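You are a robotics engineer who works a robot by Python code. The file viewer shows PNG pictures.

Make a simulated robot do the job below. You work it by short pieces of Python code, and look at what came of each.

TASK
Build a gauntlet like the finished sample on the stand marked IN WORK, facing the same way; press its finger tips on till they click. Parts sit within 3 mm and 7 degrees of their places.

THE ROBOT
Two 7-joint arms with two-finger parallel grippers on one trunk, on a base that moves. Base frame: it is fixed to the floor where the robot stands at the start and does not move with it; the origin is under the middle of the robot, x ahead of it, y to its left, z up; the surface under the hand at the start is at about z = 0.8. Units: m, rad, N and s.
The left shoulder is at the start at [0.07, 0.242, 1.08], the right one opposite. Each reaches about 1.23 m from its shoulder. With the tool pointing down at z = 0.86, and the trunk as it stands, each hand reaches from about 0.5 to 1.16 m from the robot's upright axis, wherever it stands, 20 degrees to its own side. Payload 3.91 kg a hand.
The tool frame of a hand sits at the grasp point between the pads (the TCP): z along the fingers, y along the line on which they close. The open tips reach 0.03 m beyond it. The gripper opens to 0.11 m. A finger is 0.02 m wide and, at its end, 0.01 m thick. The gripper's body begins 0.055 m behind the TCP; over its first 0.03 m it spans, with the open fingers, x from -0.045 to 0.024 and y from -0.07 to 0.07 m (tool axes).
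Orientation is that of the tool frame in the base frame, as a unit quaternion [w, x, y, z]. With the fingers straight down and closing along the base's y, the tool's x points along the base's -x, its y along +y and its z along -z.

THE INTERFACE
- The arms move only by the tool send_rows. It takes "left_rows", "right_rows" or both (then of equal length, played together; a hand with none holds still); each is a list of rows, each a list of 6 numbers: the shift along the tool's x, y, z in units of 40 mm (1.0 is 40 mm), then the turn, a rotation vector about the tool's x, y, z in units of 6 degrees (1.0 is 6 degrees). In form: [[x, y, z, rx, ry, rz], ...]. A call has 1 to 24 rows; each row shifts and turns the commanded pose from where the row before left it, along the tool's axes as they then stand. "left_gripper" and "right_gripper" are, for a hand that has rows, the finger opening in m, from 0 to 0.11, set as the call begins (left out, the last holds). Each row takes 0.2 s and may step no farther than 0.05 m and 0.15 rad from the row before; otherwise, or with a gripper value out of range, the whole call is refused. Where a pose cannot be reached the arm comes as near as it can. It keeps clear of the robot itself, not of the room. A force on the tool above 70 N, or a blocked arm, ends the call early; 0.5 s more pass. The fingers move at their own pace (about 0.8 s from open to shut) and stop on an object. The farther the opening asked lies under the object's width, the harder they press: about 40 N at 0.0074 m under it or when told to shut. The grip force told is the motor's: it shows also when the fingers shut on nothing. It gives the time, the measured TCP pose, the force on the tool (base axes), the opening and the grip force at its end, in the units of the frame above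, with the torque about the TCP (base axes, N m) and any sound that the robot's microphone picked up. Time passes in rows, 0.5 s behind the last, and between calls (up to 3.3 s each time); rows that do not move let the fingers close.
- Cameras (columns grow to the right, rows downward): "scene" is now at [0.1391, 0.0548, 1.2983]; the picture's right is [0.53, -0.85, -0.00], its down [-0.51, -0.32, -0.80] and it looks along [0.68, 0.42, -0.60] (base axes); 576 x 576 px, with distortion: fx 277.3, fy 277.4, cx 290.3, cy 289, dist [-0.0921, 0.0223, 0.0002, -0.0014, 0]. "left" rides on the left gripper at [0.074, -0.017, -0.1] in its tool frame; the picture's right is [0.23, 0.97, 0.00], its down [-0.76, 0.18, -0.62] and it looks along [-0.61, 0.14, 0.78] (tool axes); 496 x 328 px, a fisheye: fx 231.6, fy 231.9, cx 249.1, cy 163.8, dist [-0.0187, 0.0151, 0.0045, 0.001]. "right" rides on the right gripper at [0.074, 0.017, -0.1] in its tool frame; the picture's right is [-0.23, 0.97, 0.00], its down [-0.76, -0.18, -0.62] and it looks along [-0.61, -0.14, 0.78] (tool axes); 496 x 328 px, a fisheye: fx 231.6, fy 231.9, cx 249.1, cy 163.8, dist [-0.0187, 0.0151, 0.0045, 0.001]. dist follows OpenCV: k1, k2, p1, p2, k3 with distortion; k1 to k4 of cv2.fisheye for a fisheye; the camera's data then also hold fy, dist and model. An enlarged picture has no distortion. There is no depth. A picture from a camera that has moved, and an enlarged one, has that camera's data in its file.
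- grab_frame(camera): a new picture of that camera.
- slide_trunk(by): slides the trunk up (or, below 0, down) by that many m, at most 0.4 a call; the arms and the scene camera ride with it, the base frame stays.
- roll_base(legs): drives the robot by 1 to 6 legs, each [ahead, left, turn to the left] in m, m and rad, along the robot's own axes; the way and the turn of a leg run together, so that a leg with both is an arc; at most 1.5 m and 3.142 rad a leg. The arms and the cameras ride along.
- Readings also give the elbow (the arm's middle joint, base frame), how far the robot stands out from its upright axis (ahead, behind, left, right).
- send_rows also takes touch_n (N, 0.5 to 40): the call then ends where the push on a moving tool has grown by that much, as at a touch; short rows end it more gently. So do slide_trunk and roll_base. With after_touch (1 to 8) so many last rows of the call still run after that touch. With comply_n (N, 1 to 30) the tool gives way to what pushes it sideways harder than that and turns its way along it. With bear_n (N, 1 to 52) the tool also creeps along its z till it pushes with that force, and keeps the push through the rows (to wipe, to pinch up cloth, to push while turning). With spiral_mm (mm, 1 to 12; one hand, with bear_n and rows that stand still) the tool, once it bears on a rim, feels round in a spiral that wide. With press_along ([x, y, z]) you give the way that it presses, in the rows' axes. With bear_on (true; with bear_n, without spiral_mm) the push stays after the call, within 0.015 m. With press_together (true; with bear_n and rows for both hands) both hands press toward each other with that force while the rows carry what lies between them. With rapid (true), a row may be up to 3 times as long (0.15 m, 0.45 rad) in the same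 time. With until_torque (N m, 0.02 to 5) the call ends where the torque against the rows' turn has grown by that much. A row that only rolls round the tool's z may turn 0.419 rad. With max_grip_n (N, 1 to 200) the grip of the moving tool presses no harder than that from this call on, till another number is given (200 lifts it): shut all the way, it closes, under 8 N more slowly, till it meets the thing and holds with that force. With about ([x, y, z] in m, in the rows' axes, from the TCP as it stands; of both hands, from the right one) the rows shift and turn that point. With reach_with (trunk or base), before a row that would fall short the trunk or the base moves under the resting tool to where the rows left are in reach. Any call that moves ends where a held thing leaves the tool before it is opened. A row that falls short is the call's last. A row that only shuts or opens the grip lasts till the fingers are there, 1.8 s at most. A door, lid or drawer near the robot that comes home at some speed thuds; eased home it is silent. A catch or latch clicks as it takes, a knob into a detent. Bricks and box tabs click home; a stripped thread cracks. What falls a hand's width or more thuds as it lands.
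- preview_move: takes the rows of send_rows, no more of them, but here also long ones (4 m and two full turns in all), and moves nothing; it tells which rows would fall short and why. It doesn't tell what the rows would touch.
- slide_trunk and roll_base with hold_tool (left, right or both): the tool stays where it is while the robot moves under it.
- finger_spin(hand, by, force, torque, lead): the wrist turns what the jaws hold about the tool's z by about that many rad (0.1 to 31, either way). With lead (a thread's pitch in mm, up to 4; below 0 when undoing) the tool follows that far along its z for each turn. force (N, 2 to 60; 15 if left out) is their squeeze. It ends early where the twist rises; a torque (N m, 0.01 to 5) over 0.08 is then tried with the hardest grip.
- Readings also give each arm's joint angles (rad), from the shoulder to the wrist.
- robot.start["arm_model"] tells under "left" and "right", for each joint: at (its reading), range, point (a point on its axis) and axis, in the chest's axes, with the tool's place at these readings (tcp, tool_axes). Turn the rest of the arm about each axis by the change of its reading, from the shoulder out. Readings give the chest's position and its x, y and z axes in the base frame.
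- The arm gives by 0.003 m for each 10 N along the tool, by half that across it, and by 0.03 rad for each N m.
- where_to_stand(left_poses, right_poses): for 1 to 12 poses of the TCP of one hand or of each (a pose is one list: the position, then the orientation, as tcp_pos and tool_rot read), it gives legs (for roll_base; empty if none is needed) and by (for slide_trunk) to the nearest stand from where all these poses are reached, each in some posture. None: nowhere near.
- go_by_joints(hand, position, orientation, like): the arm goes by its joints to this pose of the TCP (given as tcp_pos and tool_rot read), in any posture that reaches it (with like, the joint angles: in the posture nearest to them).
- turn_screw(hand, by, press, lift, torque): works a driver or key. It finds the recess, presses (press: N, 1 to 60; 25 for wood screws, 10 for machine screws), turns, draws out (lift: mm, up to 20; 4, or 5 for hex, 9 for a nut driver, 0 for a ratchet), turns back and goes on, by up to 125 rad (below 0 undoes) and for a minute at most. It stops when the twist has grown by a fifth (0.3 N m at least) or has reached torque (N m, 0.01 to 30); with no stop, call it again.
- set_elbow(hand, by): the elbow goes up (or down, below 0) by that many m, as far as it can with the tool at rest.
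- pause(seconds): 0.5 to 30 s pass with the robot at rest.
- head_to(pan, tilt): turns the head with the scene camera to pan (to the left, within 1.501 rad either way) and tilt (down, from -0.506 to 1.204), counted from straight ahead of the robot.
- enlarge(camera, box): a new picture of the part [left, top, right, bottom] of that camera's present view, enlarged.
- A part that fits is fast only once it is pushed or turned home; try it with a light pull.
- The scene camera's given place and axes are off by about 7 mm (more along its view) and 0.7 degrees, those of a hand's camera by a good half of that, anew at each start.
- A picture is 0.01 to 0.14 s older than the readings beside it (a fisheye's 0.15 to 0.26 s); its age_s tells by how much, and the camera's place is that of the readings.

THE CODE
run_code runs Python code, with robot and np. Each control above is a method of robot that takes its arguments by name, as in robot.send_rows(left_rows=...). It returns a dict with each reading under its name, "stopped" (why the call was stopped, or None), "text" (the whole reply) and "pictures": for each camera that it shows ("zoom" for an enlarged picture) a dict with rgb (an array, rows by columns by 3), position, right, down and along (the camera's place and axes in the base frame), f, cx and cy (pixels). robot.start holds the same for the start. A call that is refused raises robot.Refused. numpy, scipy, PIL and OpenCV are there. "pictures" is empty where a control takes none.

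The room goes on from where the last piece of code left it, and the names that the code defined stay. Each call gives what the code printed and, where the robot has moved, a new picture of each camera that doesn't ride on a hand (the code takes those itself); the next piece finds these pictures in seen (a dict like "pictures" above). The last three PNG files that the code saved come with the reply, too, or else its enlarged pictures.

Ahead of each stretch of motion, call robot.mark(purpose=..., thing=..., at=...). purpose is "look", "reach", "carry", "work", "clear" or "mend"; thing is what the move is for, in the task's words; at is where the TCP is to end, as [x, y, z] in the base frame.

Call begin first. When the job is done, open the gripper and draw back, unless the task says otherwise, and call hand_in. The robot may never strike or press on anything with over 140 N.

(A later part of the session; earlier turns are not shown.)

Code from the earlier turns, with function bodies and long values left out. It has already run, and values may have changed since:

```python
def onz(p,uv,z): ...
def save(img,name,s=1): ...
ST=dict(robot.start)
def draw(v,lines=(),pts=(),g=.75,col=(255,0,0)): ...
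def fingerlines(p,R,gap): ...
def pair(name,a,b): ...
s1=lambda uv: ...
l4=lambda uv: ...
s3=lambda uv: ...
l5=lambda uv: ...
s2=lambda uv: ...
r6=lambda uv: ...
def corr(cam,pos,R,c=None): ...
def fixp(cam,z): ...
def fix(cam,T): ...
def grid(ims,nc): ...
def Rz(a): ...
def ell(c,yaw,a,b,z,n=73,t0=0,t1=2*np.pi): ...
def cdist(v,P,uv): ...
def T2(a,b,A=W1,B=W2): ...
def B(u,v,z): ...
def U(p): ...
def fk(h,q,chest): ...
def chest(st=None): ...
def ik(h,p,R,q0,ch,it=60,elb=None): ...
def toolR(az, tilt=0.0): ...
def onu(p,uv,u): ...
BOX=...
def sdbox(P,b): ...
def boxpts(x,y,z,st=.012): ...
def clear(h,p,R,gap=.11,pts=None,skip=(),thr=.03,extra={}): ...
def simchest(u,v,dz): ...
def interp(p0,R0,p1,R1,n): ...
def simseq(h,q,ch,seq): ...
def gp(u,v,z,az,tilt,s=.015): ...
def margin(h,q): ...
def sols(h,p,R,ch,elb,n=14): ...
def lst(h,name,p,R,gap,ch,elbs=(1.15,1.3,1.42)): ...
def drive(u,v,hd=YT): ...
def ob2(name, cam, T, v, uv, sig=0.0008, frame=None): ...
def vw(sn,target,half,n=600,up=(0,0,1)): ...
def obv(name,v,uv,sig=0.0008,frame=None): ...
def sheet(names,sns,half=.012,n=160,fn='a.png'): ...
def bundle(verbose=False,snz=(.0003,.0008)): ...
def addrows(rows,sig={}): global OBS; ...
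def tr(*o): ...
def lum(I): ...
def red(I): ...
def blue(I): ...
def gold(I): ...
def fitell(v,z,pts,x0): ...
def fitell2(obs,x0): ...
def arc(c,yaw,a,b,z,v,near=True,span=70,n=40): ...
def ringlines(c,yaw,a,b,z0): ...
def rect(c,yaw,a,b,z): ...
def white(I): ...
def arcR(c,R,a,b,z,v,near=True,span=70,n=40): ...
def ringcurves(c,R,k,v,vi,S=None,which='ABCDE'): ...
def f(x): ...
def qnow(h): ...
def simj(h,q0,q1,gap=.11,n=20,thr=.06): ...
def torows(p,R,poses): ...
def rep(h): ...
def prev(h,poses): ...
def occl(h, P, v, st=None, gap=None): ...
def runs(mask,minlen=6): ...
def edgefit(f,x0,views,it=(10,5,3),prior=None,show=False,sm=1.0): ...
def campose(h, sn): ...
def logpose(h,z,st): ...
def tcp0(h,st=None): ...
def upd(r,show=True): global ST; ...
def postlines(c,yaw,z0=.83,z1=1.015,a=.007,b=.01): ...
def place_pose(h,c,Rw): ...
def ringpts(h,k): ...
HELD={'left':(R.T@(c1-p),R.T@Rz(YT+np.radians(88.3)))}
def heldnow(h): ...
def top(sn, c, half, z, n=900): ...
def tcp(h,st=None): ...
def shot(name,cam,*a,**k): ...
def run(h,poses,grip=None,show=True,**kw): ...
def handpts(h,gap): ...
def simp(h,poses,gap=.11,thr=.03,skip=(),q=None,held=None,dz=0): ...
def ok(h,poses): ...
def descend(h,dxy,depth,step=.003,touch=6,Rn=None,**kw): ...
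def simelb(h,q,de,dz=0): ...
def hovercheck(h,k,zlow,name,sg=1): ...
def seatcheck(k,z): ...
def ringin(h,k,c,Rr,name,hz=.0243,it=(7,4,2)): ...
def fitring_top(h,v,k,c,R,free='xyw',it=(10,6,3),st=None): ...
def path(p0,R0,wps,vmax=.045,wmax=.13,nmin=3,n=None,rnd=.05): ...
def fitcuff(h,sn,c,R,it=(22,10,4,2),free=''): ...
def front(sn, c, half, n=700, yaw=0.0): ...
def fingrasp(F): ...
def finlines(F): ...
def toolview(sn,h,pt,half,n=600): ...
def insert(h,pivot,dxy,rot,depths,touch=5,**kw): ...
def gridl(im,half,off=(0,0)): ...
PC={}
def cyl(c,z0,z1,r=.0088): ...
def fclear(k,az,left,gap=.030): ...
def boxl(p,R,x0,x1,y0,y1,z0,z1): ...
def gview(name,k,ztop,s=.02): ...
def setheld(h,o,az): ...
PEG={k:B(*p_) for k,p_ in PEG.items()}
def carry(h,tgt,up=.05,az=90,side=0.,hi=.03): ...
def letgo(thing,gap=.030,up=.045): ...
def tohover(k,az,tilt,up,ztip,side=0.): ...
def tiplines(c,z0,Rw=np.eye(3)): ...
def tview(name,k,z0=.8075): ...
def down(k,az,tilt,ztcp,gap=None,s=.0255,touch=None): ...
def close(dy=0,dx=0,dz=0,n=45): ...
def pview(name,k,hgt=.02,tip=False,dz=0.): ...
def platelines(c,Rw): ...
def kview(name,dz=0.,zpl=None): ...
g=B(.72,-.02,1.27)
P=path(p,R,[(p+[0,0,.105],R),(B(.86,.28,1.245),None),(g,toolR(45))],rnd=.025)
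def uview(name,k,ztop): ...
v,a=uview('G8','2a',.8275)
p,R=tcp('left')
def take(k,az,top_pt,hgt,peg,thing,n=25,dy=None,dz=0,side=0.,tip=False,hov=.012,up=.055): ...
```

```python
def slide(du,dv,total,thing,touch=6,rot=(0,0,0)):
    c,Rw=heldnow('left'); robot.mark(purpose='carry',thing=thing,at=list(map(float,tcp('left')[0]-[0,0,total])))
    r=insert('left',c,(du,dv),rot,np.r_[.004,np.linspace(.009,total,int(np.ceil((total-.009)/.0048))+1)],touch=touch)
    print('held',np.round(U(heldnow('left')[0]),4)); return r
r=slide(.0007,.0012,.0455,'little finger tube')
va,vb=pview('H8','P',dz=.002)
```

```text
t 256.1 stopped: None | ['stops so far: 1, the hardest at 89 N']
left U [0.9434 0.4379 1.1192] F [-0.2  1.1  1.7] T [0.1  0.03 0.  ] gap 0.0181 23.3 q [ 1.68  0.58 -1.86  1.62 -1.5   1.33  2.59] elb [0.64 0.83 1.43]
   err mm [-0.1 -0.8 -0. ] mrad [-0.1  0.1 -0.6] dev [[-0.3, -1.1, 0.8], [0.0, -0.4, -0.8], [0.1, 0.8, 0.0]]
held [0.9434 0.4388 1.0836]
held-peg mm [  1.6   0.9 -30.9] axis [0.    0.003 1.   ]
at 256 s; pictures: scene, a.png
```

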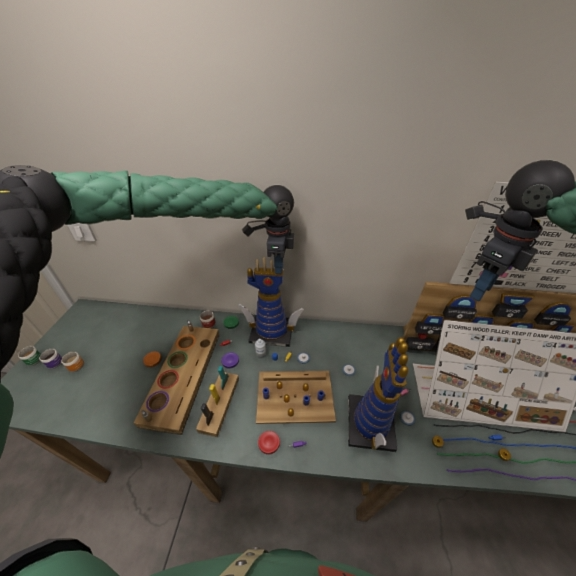

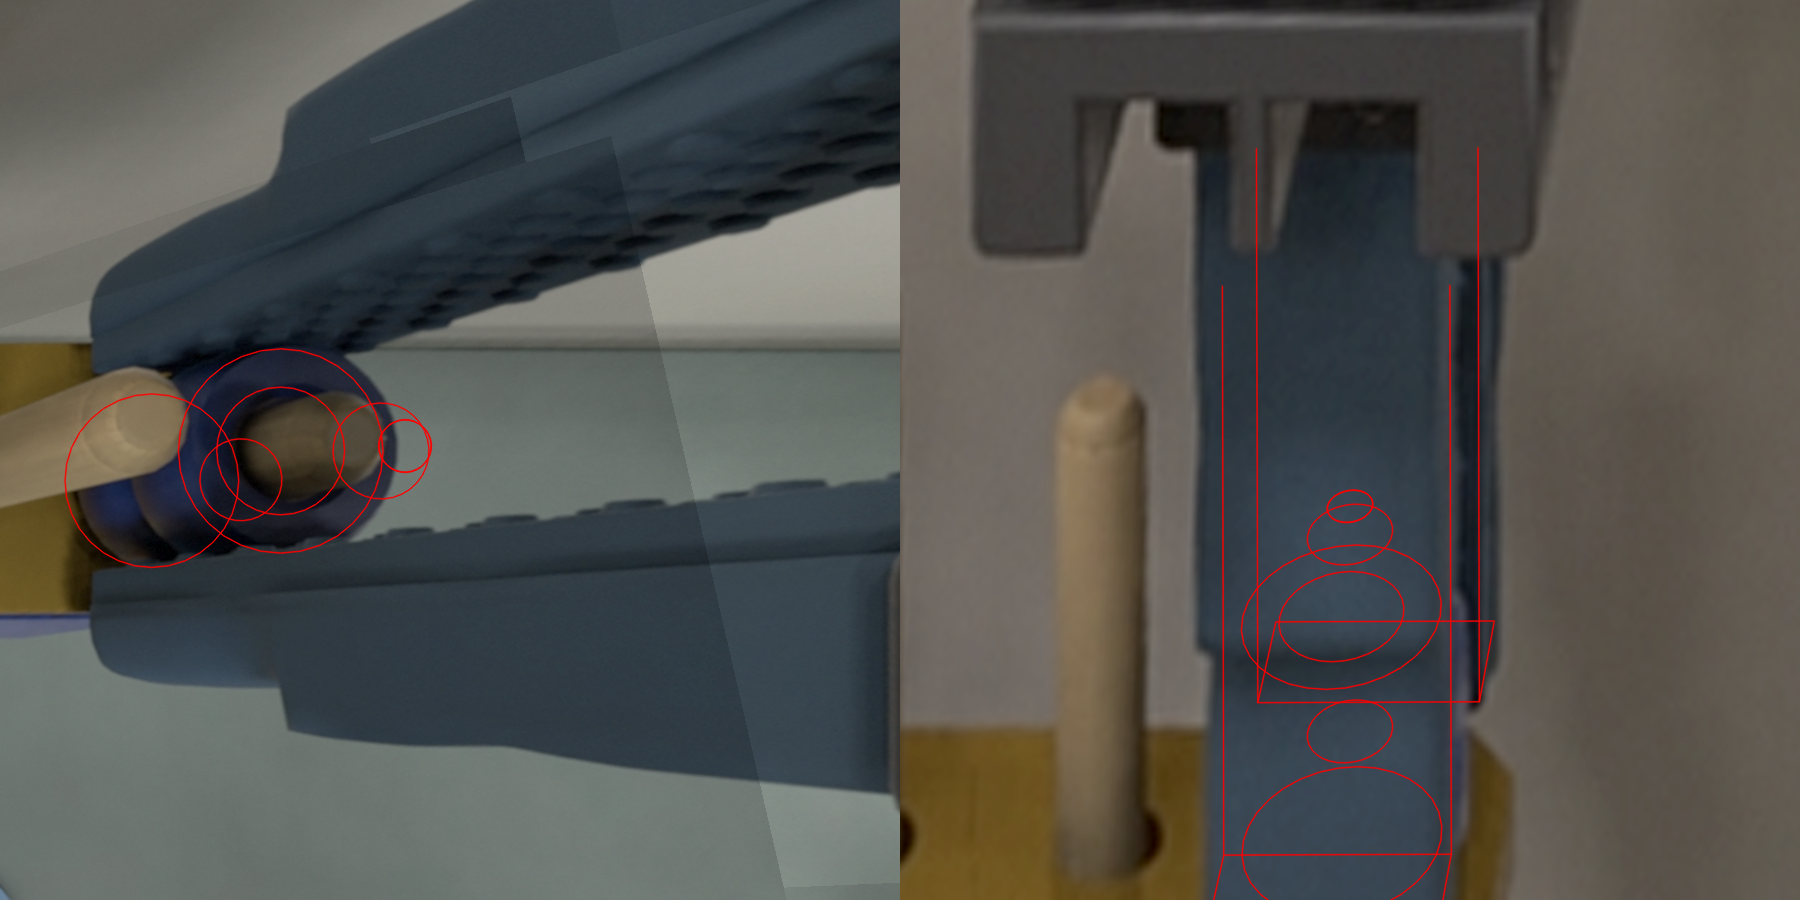

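```python
letgo('little finger tube',up=.06)
P=tohover('3b',55,0,.075,.864)
simp('left',P,gap=.03,skip=('tray',)); assert ok('left',P); print(np.round([U(a[0]) for a in P[:6]],3))
robot.mark(purpose='reach',thing='ring finger tube',at=list(map(float,P[-1][0])))
r=run('left',P)
def palmview(name):
    shot(name,'scene',[B(.9425,.4708,1.05),B(.9425,.4708,1.12),B(.9425,.52,1.08),B(.9425,.43,1.1)])
    return draw(front(name,B(.9415,.48,1.09),.07,800),pts=list(PEG.values()))
v,a=uview('G9','3b',.8375); save(np.hstack([a,palmview('Q7')]),'a.png')
```

```text
t 256.6 stopped: None | ['stops so far: 1, the hardest at 89 N']
left U [0.9426 0.4372 1.1191] F [ 0.2 -0.7  1.1] T [ 0.01 -0.01 -0.02] gap 0.0301 0.0 q [ 1.68  0.58 -1.86  1.62 -1.5   1.33  2.59] elb [0.64 0.83 1.43]
   err mm [-0.8 -0.7 -0.1] mrad [ 1.5  0.8 -0.2] dev [[-0.6, -0.3, 0.2], [-1.0, -1.2, -0.4], [0.8, 0.7, 0.1]]
14 rows; q [ 1.43  0.46 -2.06  2.   -1.95  1.13  2.62] margin 0.35 q6min 1.13 elb [0.67 0.77 1.3 ] {'fing-palm': (19, 0), 'fing-pegs': (9, 0), 'body-wall': (27, 0)}
[[0.943 0.437 1.134]
 [0.943 0.437 1.164]
 [0.919 0.428 1.189]
 [0.878 0.412 1.181]
 [0.837 0.396 1.172]
 [0.799 0.38  1.157]]
t 259.8 stopped: None | ['stops so far: 1, the hardest at 89 N']
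left U [0.6656 0.3256 0.8866] F [-1.2 -0.2 -0.1] T [ 0.05 -0.03  0.  ] gap 0.0301 0.0 q [ 1.44  0.46 -2.07  2.02 -1.95  1.14  2.63] elb [0.67 0.78 1.3 ]
   err mm [-0.2  1.  -1.4] mrad [ 2.1  0.4 -1.2] dev [[-0.4, 0.5, -0.5], [0.2, 0.4, -0.9], [0.2, -1.0, 1.4]]
at 260 s; pictures: scene, a.png
```

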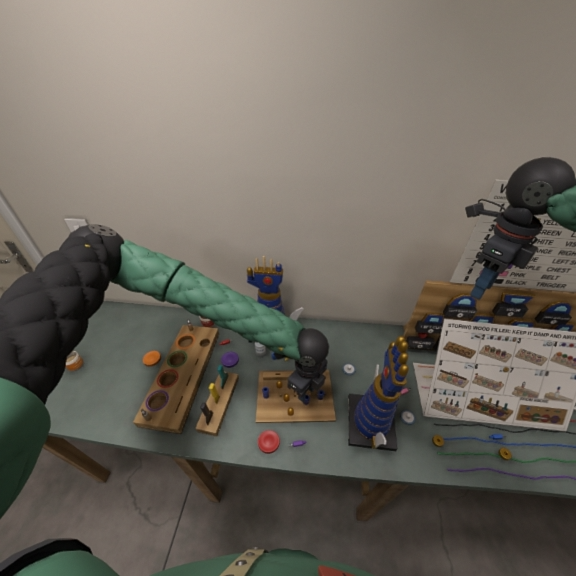

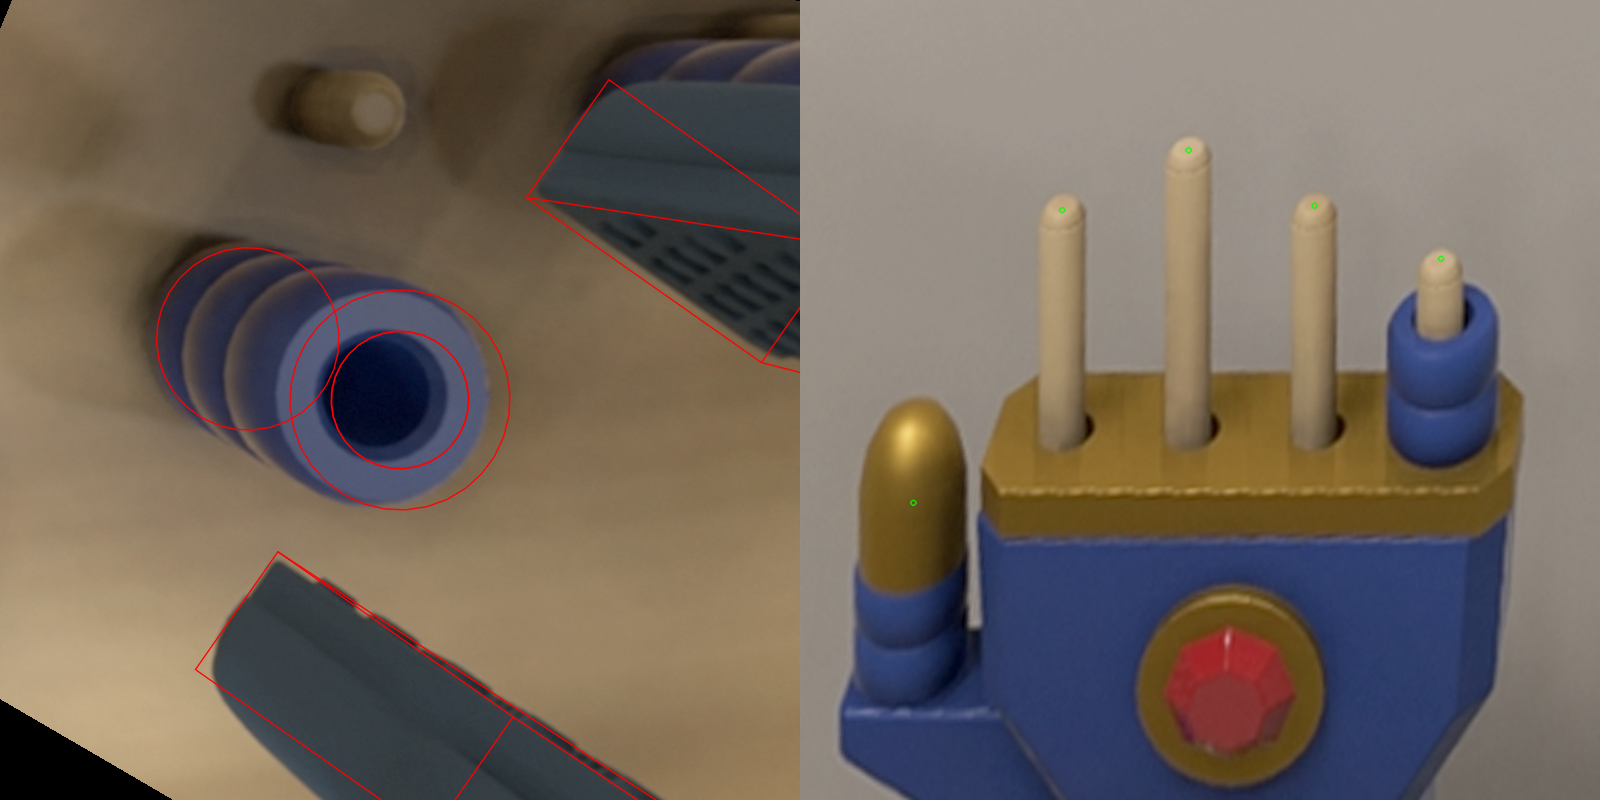

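```python
PC['3b']=onz(v,(381,395),.837)
r=down('3b',55,0,.852)
v,a=uview('G10','3b',.837); save(a,'a.png')
p,R=tcp('left'); print('in tool',np.round(R.T@(PC['3b']-p)*1000,1))
```

```text
t 260.8 stopped: None | ['stops so far: 1, the hardest at 89 N']
left U [0.6668 0.3262 0.8522] F [ 0.5  0.7 -0.8] T [ 0.    0.   -0.02] gap 0.0301 0.1 q [ 1.4   0.44 -2.09  1.97 -1.99  1.11  2.63] elb [0.67 0.77 1.28]
   err mm [0.7 0.3 0.2] mrad [ 2.  -0.9 -0.7] dev [[0.0, 1.1, 0.7], [1.4, -0.6, -0.3], [-0.7, -0.3, -0.2]]
in tool [-0.7 -0.4 15.2]
at 261 s; pictures: scene, a.png
```

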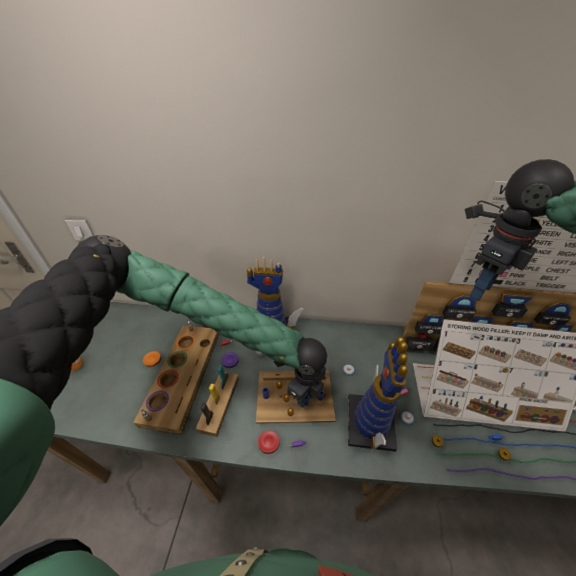

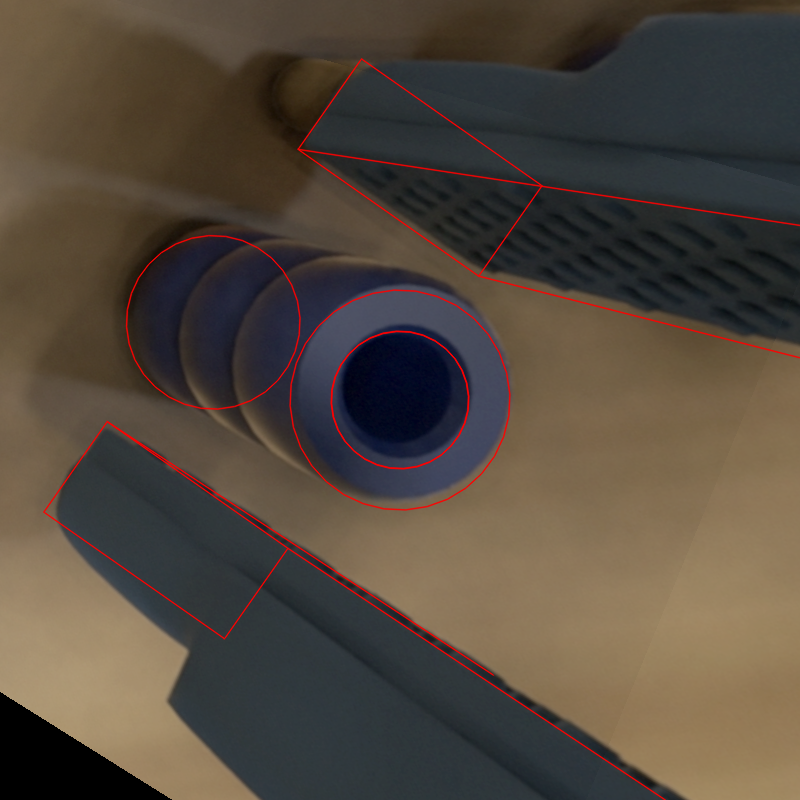

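```python
HOFF=B(.0012,.0015,0)
def pview(name,k,hgt=.02,tip=False,dz=0.):
    p,R=tcp('left'); c,Rw=heldnow('left'); t=PEG[k]
    shot(name,'left',[t,c+[0,0,hgt],t+B(0,.022,0)]); shot(name+'s','scene',[t+[0,0,.01],t+[0,0,-.02]])
    L=tiplines(c,c[2],Rw) if tip else [c+np.array([[r_*np.cos(a),r_*np.sin(a),z] for a in np.linspace(0,2*np.pi,33)])@Rw.T for r_,z in((.0085,0),(.0085,hgt),(.0053,hgt))]
    pl=lambda t:cyl(t,t[2]-.0025,t[2]-.009,.00375)+cyl(t,t[2],t[2],.002)+(cyl(t,t[2]-.0095,t[2]-.0095,.0085) if tip else cyl(t,1.085,1.085,.00375))
    oth=[j for j in'IMRP' if j!=k]
    va=top(name,t+B(0,-.005,0),.04,t[2],900); vb=front(name+'s',t+[0,0,.005],.04,900)
    save(np.hstack([draw(va,L+pl(t+HOFF+[0,0,dz])+[cyl(PEG[j]+HOFF,PEG[j][2],PEG[j][2],.002)[0] for j in oth]),draw(vb,L+pl(t)+fingerlines(p,R,ST['left_finger_gap']))]),'a.png'); print('held-peg mm',np.round(U(c-t)*1000,1),'hand',np.round(U(c-t-HOFF)*1000,1),'axis',np.round(U(Rw[:,2]),3))
    return va,vb
r=take('3b',55,onz(v,(403,391),.837),.03,'R','ring finger tube',hov=.013)
va,vb=pview('H9','R',hgt=.03)
```

```text
in tool [-0.6  0.3 45.2]
t 262.6 stopped: None | ['stops so far: 1, the hardest at 89 N']
left U [0.6673 0.326  0.8523] F [-0.  -0.1  0.1] T [-0.03 -0.01  0.02] gap 0.0176 22.4 q [ 1.4   0.44 -2.08  1.97 -1.99  1.11  2.62] elb [0.67 0.77 1.29]
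   err mm [ 0.2 -0.   0.1] mrad [-1.7  0.1  0.6] dev [[0.2, 0.6, 0.2], [0.1, -0.6, 0.0], [-0.2, 0.0, -0.1]]
15 rows; q [ 1.74  0.62 -1.85  1.62 -1.44  1.38  2.54] margin 0.37 q6min 1.11 elb [0.63 0.84 1.46] {'fing-pegs': (20, 14), 'body-wall': (28, 14)}
t 266.1 stopped: None | ['stops so far: 1, the hardest at 89 N']
left U [0.9418 0.4621 1.1818] F [-0.3  0.2 -0.4] T [-0.01  0.03 -0.02] gap 0.0176 23.2 q [ 1.75  0.63 -1.84  1.65 -1.44  1.39  2.56] elb [0.63 0.86 1.46]
   err mm [ 0.3  1.6 -0.3] mrad [-2.9  0.3 -0.7] dev [[-0.3, 1.0, 0.4], [0.5, 0.6, -0.7], [-0.3, -1.6, 0.3]]
held-peg mm [ 0.3  1.5 12.7] hand [-0.9 -0.  12.7] axis [0.    0.003 1.   ]
at 266 s; pictures: scene, a.png
```

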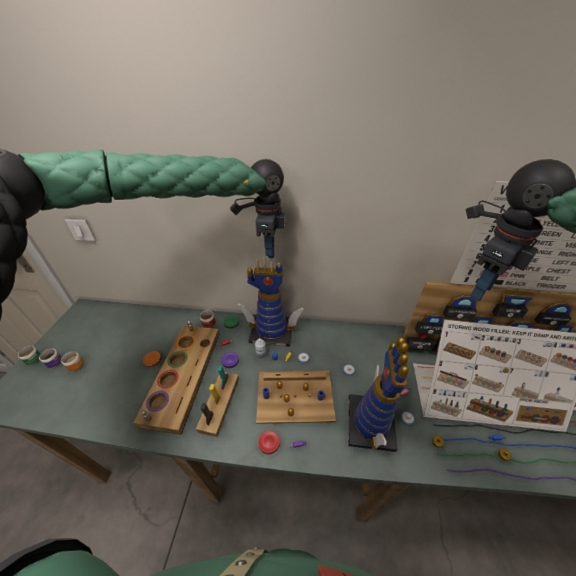

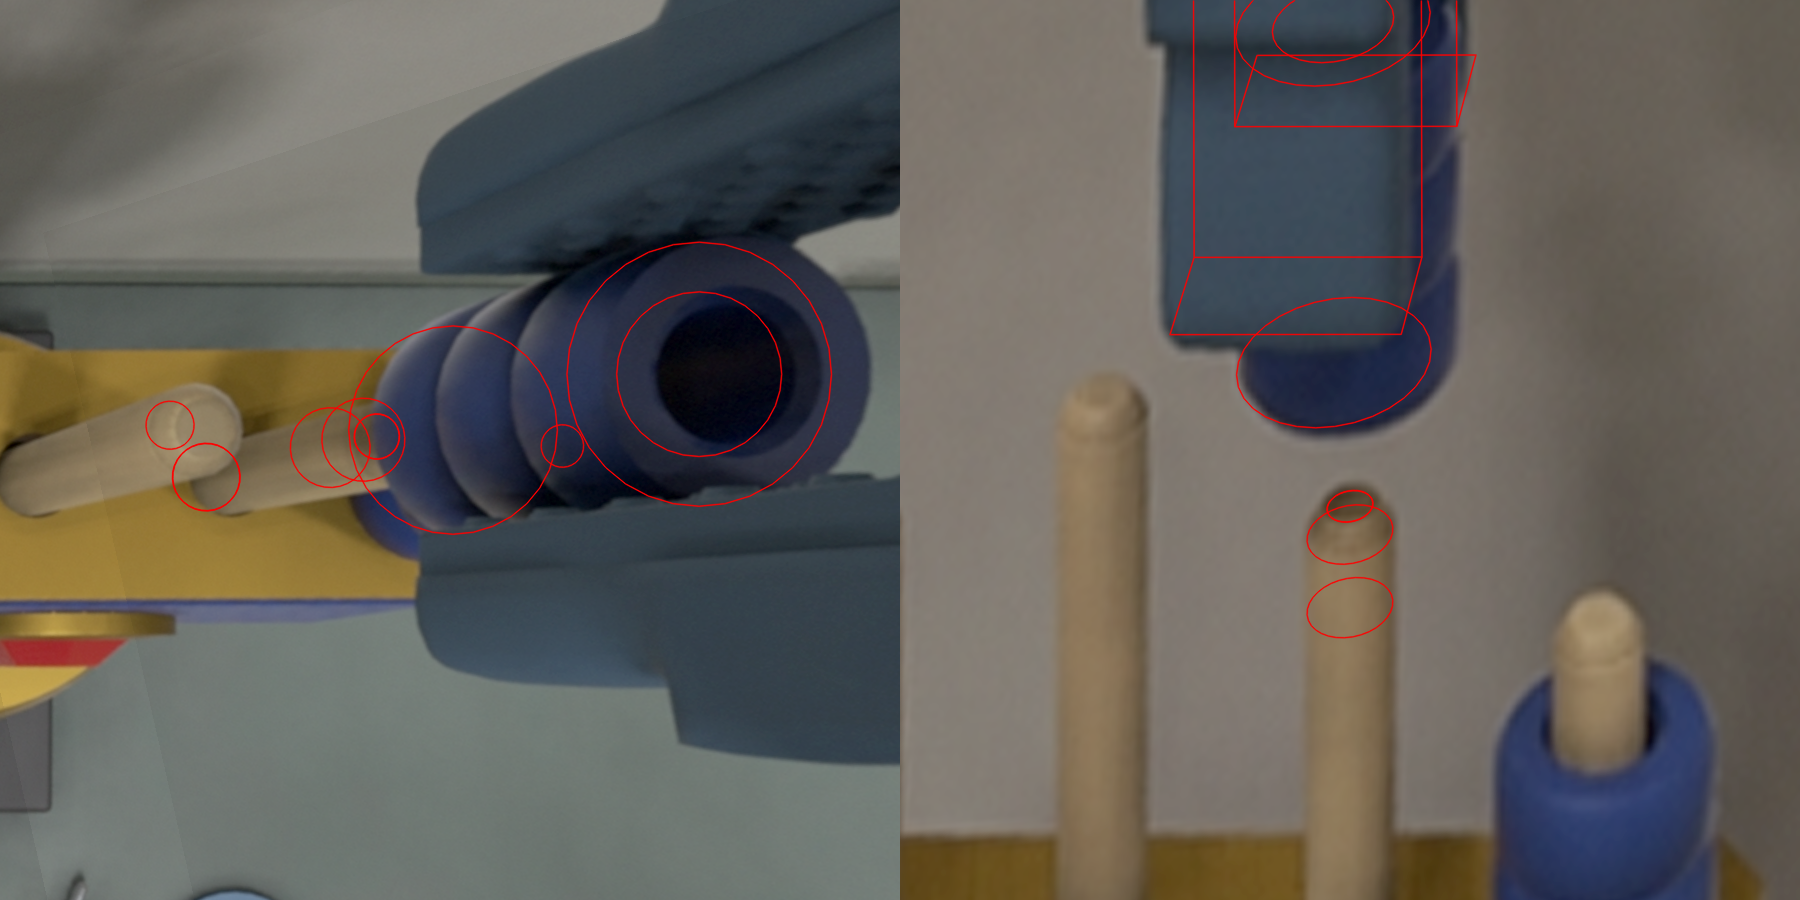

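```python
r=slide(.0006,0,.053,'ring finger tube')
va,vb=pview('H10','R',hgt=.03)
```

```text
t 268.8 stopped: None | ['stops so far: 1, the hardest at 89 N']
left U [0.9426 0.4619 1.1293] F [0.4 2.5 1.7] T [0.16 0.03 0.  ] gap 0.0176 22.4 q [ 1.69  0.62 -1.86  1.63 -1.49  1.34  2.56] elb [0.63 0.85 1.44]
   err mm [ 0.1 -0.2  0.5] mrad [1.3 1.  0.4] dev [[0.1, -0.0, 1.0], [0.2, -0.4, -0.1], [-0.1, 0.2, -0.5]]
held [0.9425 0.4613 1.0841]
held-peg mm [  0.9   1.3 -39.9] hand [ -0.3  -0.2 -39.9] axis [0.001 0.002 1.   ]
at 269 s; pictures: scene, a.png
```

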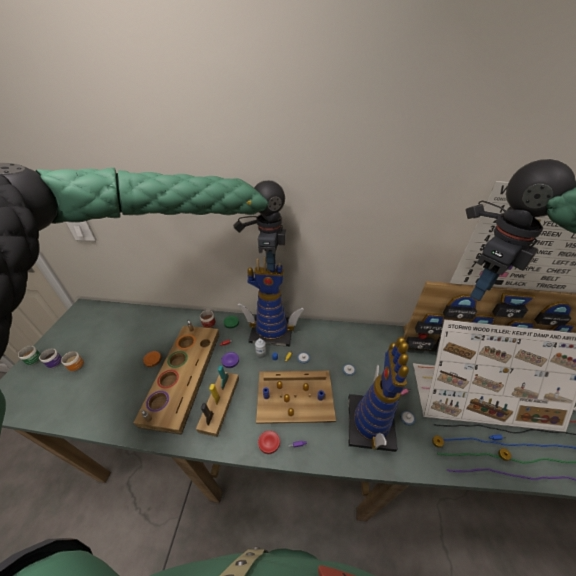

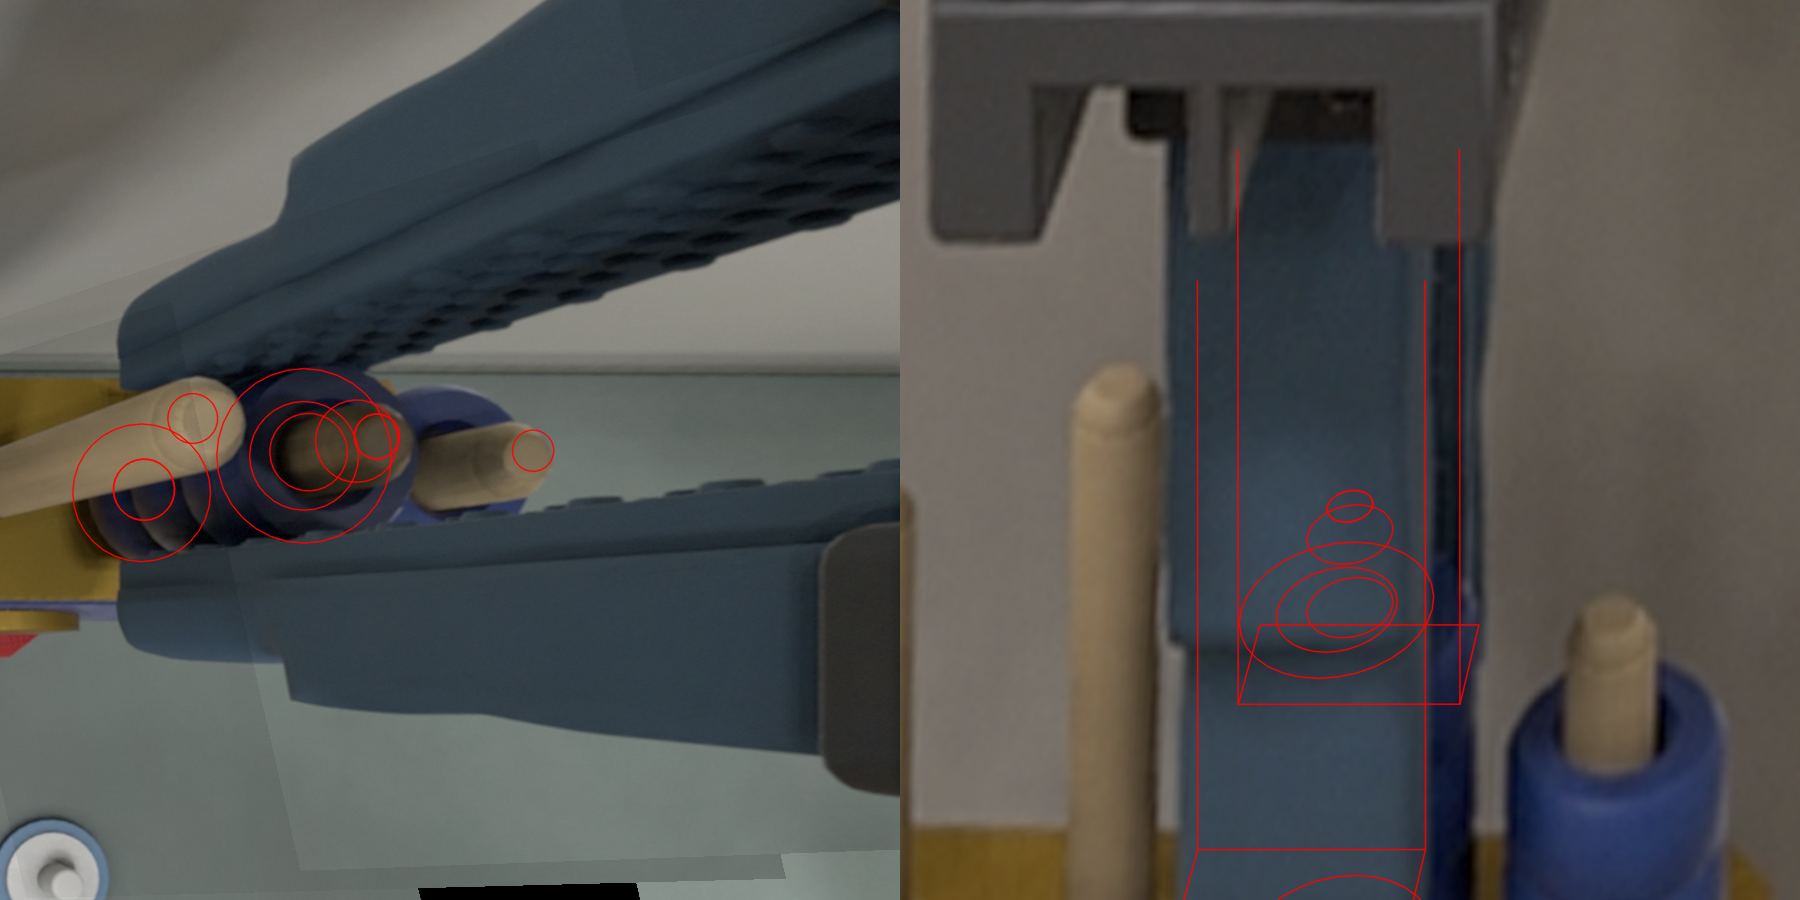

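```python
letgo('ring finger tube',up=.06)
P=tohover('4',55,0,.075,.874)
simp('left',P,gap=.03,skip=('tray',)); assert ok('left',P)
robot.mark(purpose='reach',thing='middle finger tube',at=list(map(float,P[-1][0])))
r=run('left',P)
v,a=uview('G11','4',.847); save(np.hstack([a,palmview('Q8')]),'a.png')
```

```text
t 269.7 stopped: None | ['stops so far: 1, the hardest at 89 N']
left U [0.9424 0.4613 1.1294] F [ 0.5  0.2 -0.4] T [-0.04  0.01  0.  ] gap 0.0307 0.1 q [ 1.69  0.62 -1.86  1.63 -1.49  1.34  2.56] elb [0.63 0.85 1.43]
   err mm [-0.1 -0.6  0.1] mrad [1.2 0.9 0.1] dev [[0.4, 0.2, 0.4], [-0.7, -1.4, -0.2], [0.1, 0.6, -0.1]]
14 rows; q [ 1.45  0.7  -2.08  2.08 -1.97  1.12  2.46] margin 0.37 q6min 1.12 elb [0.61 0.89 1.32] {'fing-palm': (29, 0), 'fing-pegs': (10, 0), 'body-wall': (27, 0)}
t 272.8 stopped: None | ['stops so far: 1, the hardest at 89 N']
left U [0.6739 0.4446 0.8967] F [-0.   0.9 -0.5] T [ 0.03  0.01 -0.03] gap 0.0307 0.0 q [ 1.45  0.69 -2.08  2.09 -1.98  1.12  2.48] elb [0.6  0.89 1.32]
   err mm [ 0.9 -1.9 -1.3] mrad [-0.5 -0.7  1.8] dev [[-0.1, -0.5, -0.2], [1.0, -1.5, -1.1], [-0.9, 1.9, 1.3]]
at 273 s; pictures: scene, a.png
```

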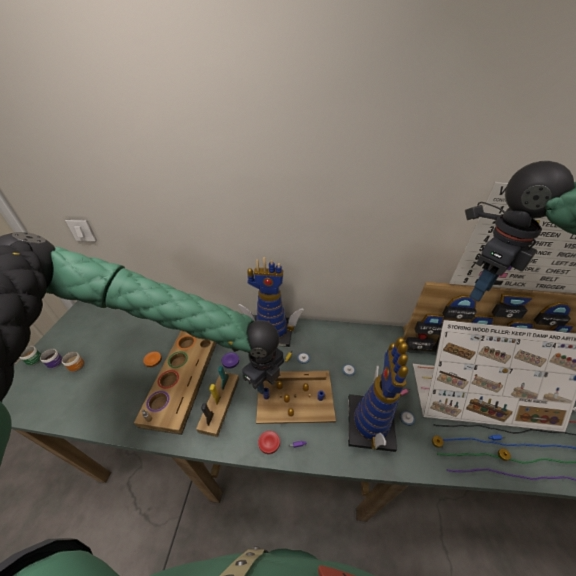

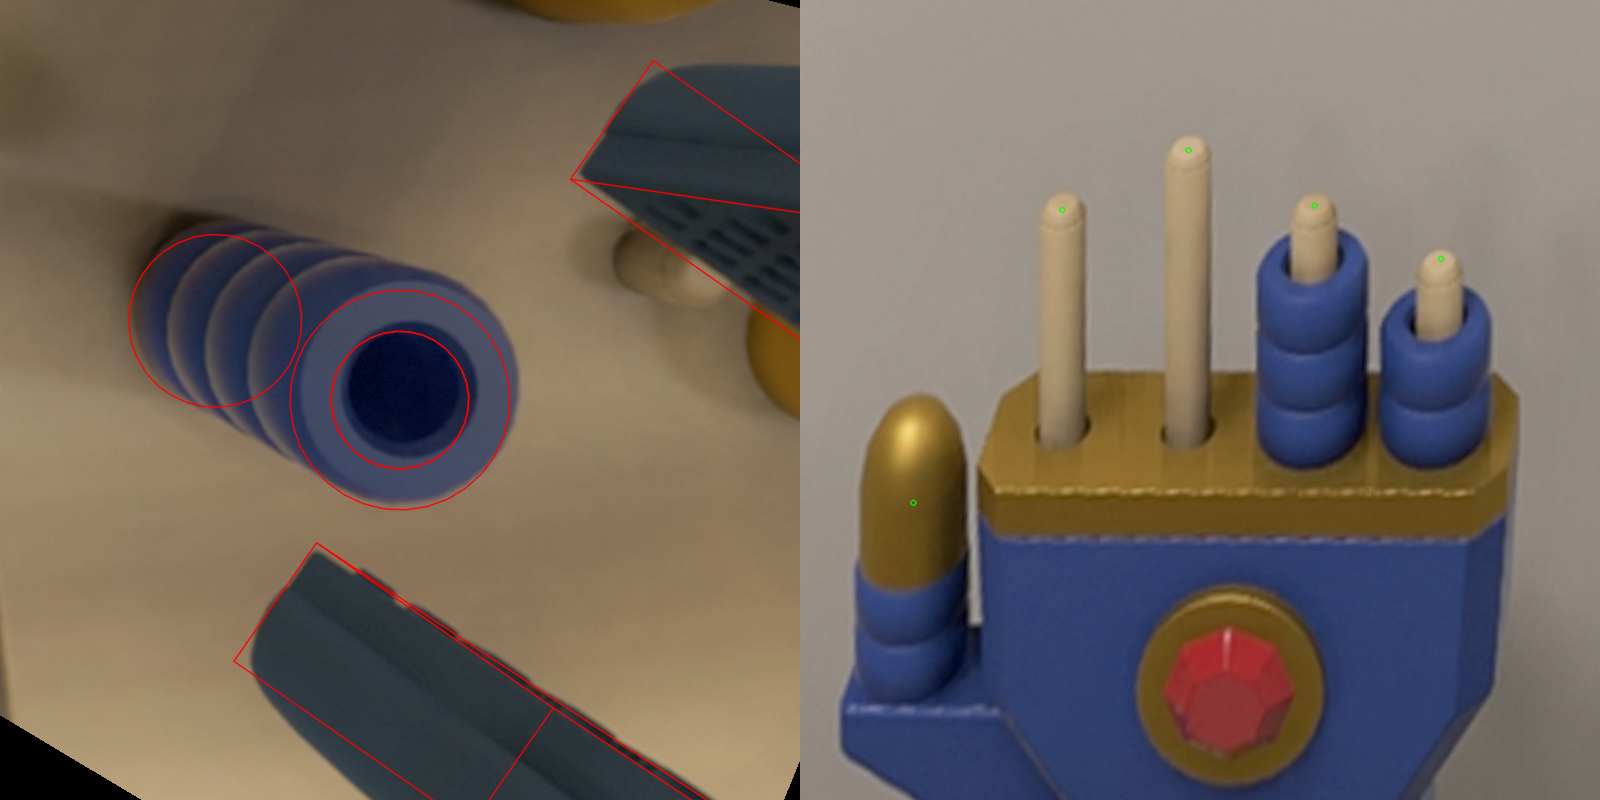

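```python
PC['4']=onz(v,(409,389),.847)
r=down('4',55,0,.856)
v,a=uview('G12','4',.847); save(a,'a.png')
p,R=tcp('left'); print('in tool',np.round(R.T@(PC['4']-p)*1000,1))
```

```text
t 274.3 stopped: None | ['stops so far: 1, the hardest at 89 N']
left U [0.6732 0.446  0.8563] F [-0.3  0.6  0.9] T [ 0.03  0.01 -0.01] gap 0.0307 0.0 q [ 1.4   0.67 -2.1   2.04 -2.03  1.09  2.48] elb [0.6  0.88 1.3 ]
   err mm [-0.6  0.2  0.3] mrad [-1.  -0.8  1.2] dev [[-0.2, 0.8, 1.3], [-1.0, -0.4, -0.8], [0.6, -0.2, -0.3]]
in tool [0.2 0.6 9.3]
at 274 s; pictures: scene, a.png
```

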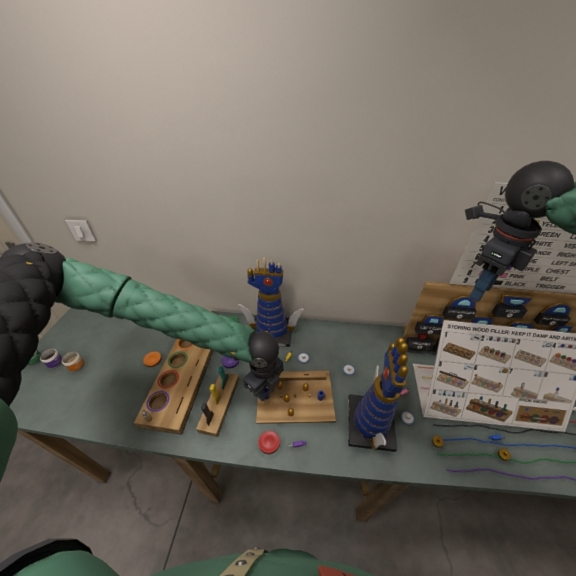

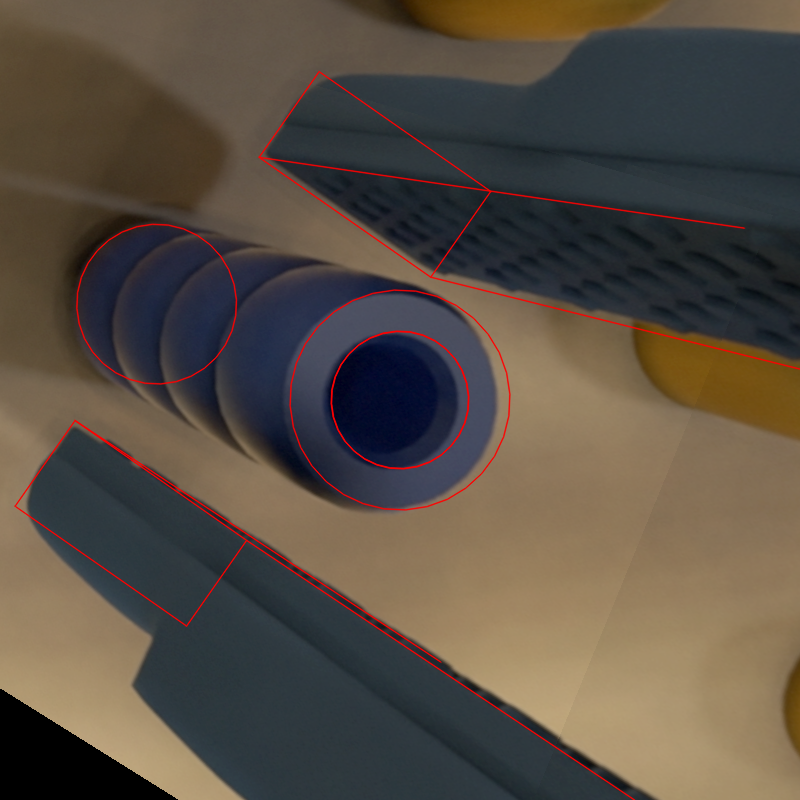

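```python
r=take('4',55,onz(v,(391,400),.847),.04,'M','middle finger tube',hov=.013)
va,vb=pview('H11','M',hgt=.04)
```

```text
in tool [ 0.7  0.1 49.3]
t 276.1 stopped: None | ['stops so far: 1, the hardest at 89 N']
left U [0.6729 0.4458 0.856 ] F [-0.   1.2  0.2] T [ 0.04 -0.01  0.03] gap 0.0185 22.9 q [ 1.4   0.67 -2.1   2.04 -2.04  1.09  2.48] elb [0.61 0.88 1.3 ]
   err mm [-0.4 -0.  -0.3] mrad [ 2.  -3.1  0.7] dev [[-0.2, 0.3, -0.5], [-0.6, -0.3, -0.1], [0.4, 0.0, 0.3]]
14 rows; q [ 1.75  0.65 -1.84  1.63 -1.43  1.4   2.52] margin 0.41 q6min 1.09 elb [0.62 0.86 1.47] {'body-wall': (29, 13)}
t 279.5 stopped: None | ['stops so far: 1, the hardest at 89 N']
left U [0.9411 0.4819 1.1975] F [ 0.5  0.7 -0.2] T [ 0.02 -0.01 -0.02] gap 0.0185 23.0 q [ 1.76  0.66 -1.83  1.66 -1.44  1.41  2.53] elb [0.61 0.87 1.47]
   err mm [-0.2  0.8  1.5] mrad [-2.6  1.2 -4.6] dev [[-0.5, 0.7, 0.4], [0.3, 0.1, 1.0], [0.2, -0.8, -1.5]]
held-peg mm [-0.2  0.7 14.5] hand [-1.4 -0.8 14.5] axis [0.001 0.003 1.   ]
at 280 s; pictures: scene, a.png
```

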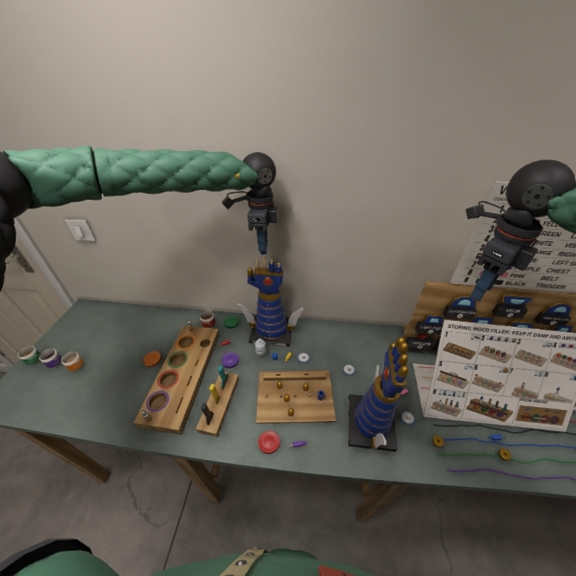

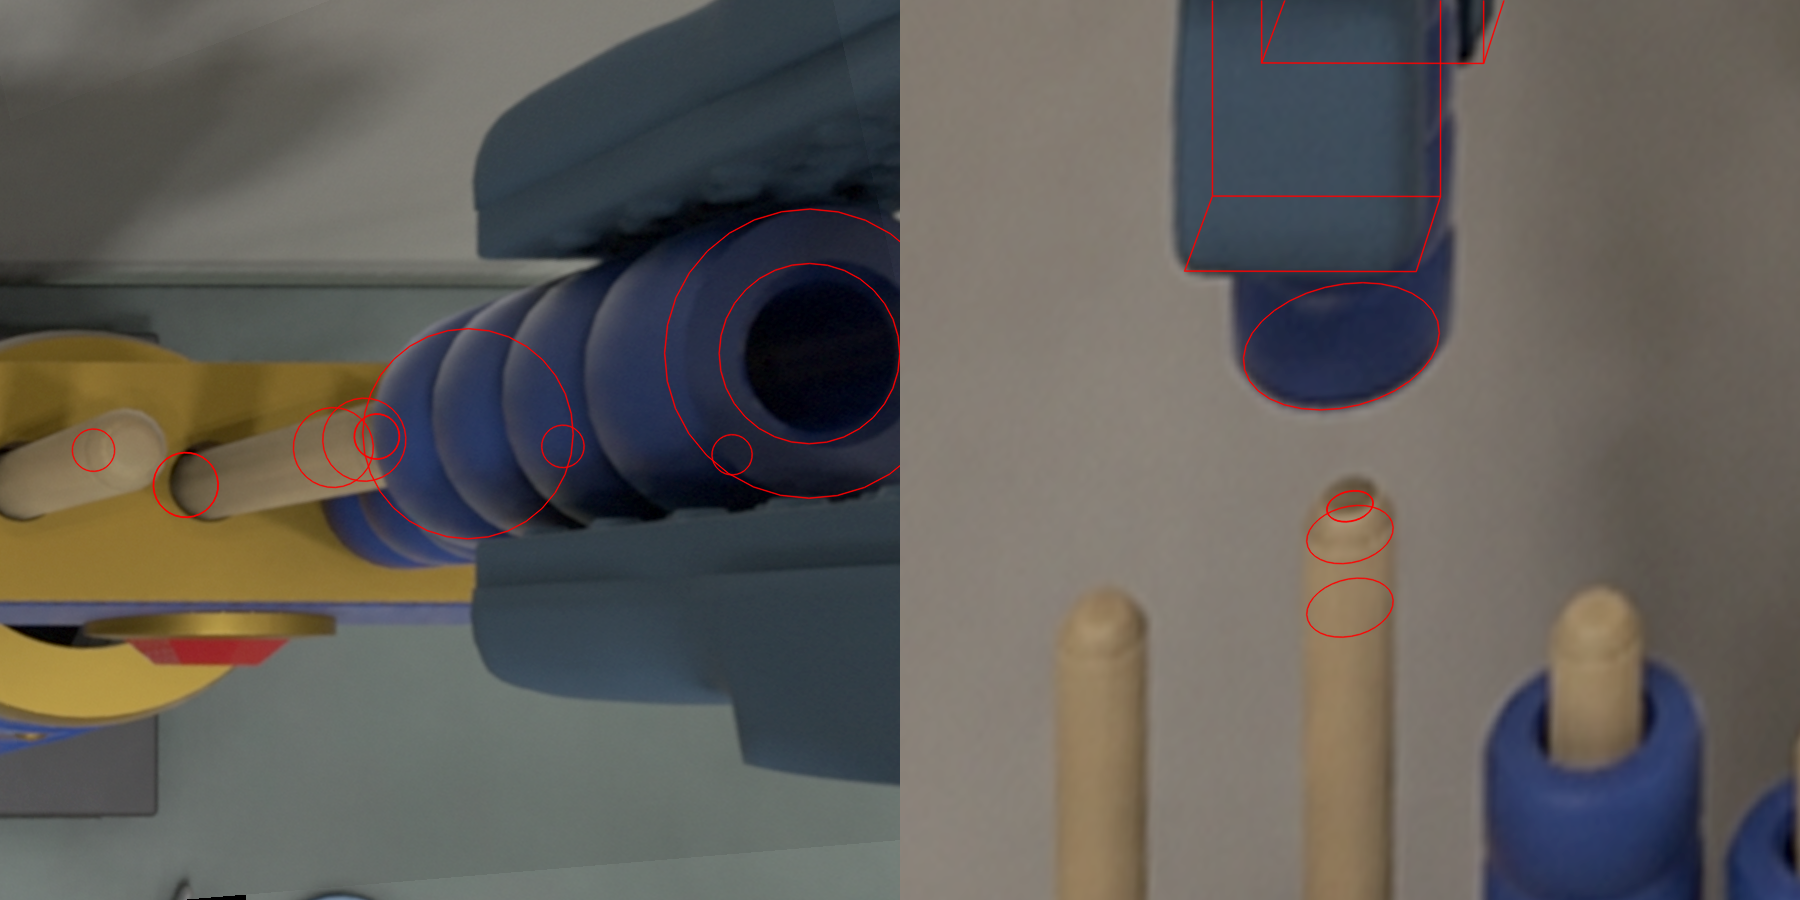

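```python
r=slide(.001,0,.0645,'middle finger tube')
va,vb=pview('H12','M',hgt=.04)
```

```text
t 282.6 stopped: None | ['stops so far: 1, the hardest at 89 N']
left U [0.9426 0.4813 1.1336] F [-0.5  1.3  3.5] T [0.05 0.07 0.02] gap 0.0185 23.5 q [ 1.71  0.64 -1.87  1.64 -1.48  1.34  2.54] elb [0.62 0.86 1.44]
   err mm [ 0.5 -0.6  0.6] mrad [ 0.6  1.3 -0.9] dev [[1.0, -0.4, 0.4], [0.0, -0.9, 0.7], [-0.5, 0.6, -0.6]]
held [0.9426 0.482  1.0843]
held-peg mm [  1.2   0.1 -49.5] hand [  0.   -1.4 -49.5] axis [0.003 0.002 1.   ]
at 283 s; pictures: scene, a.png
```

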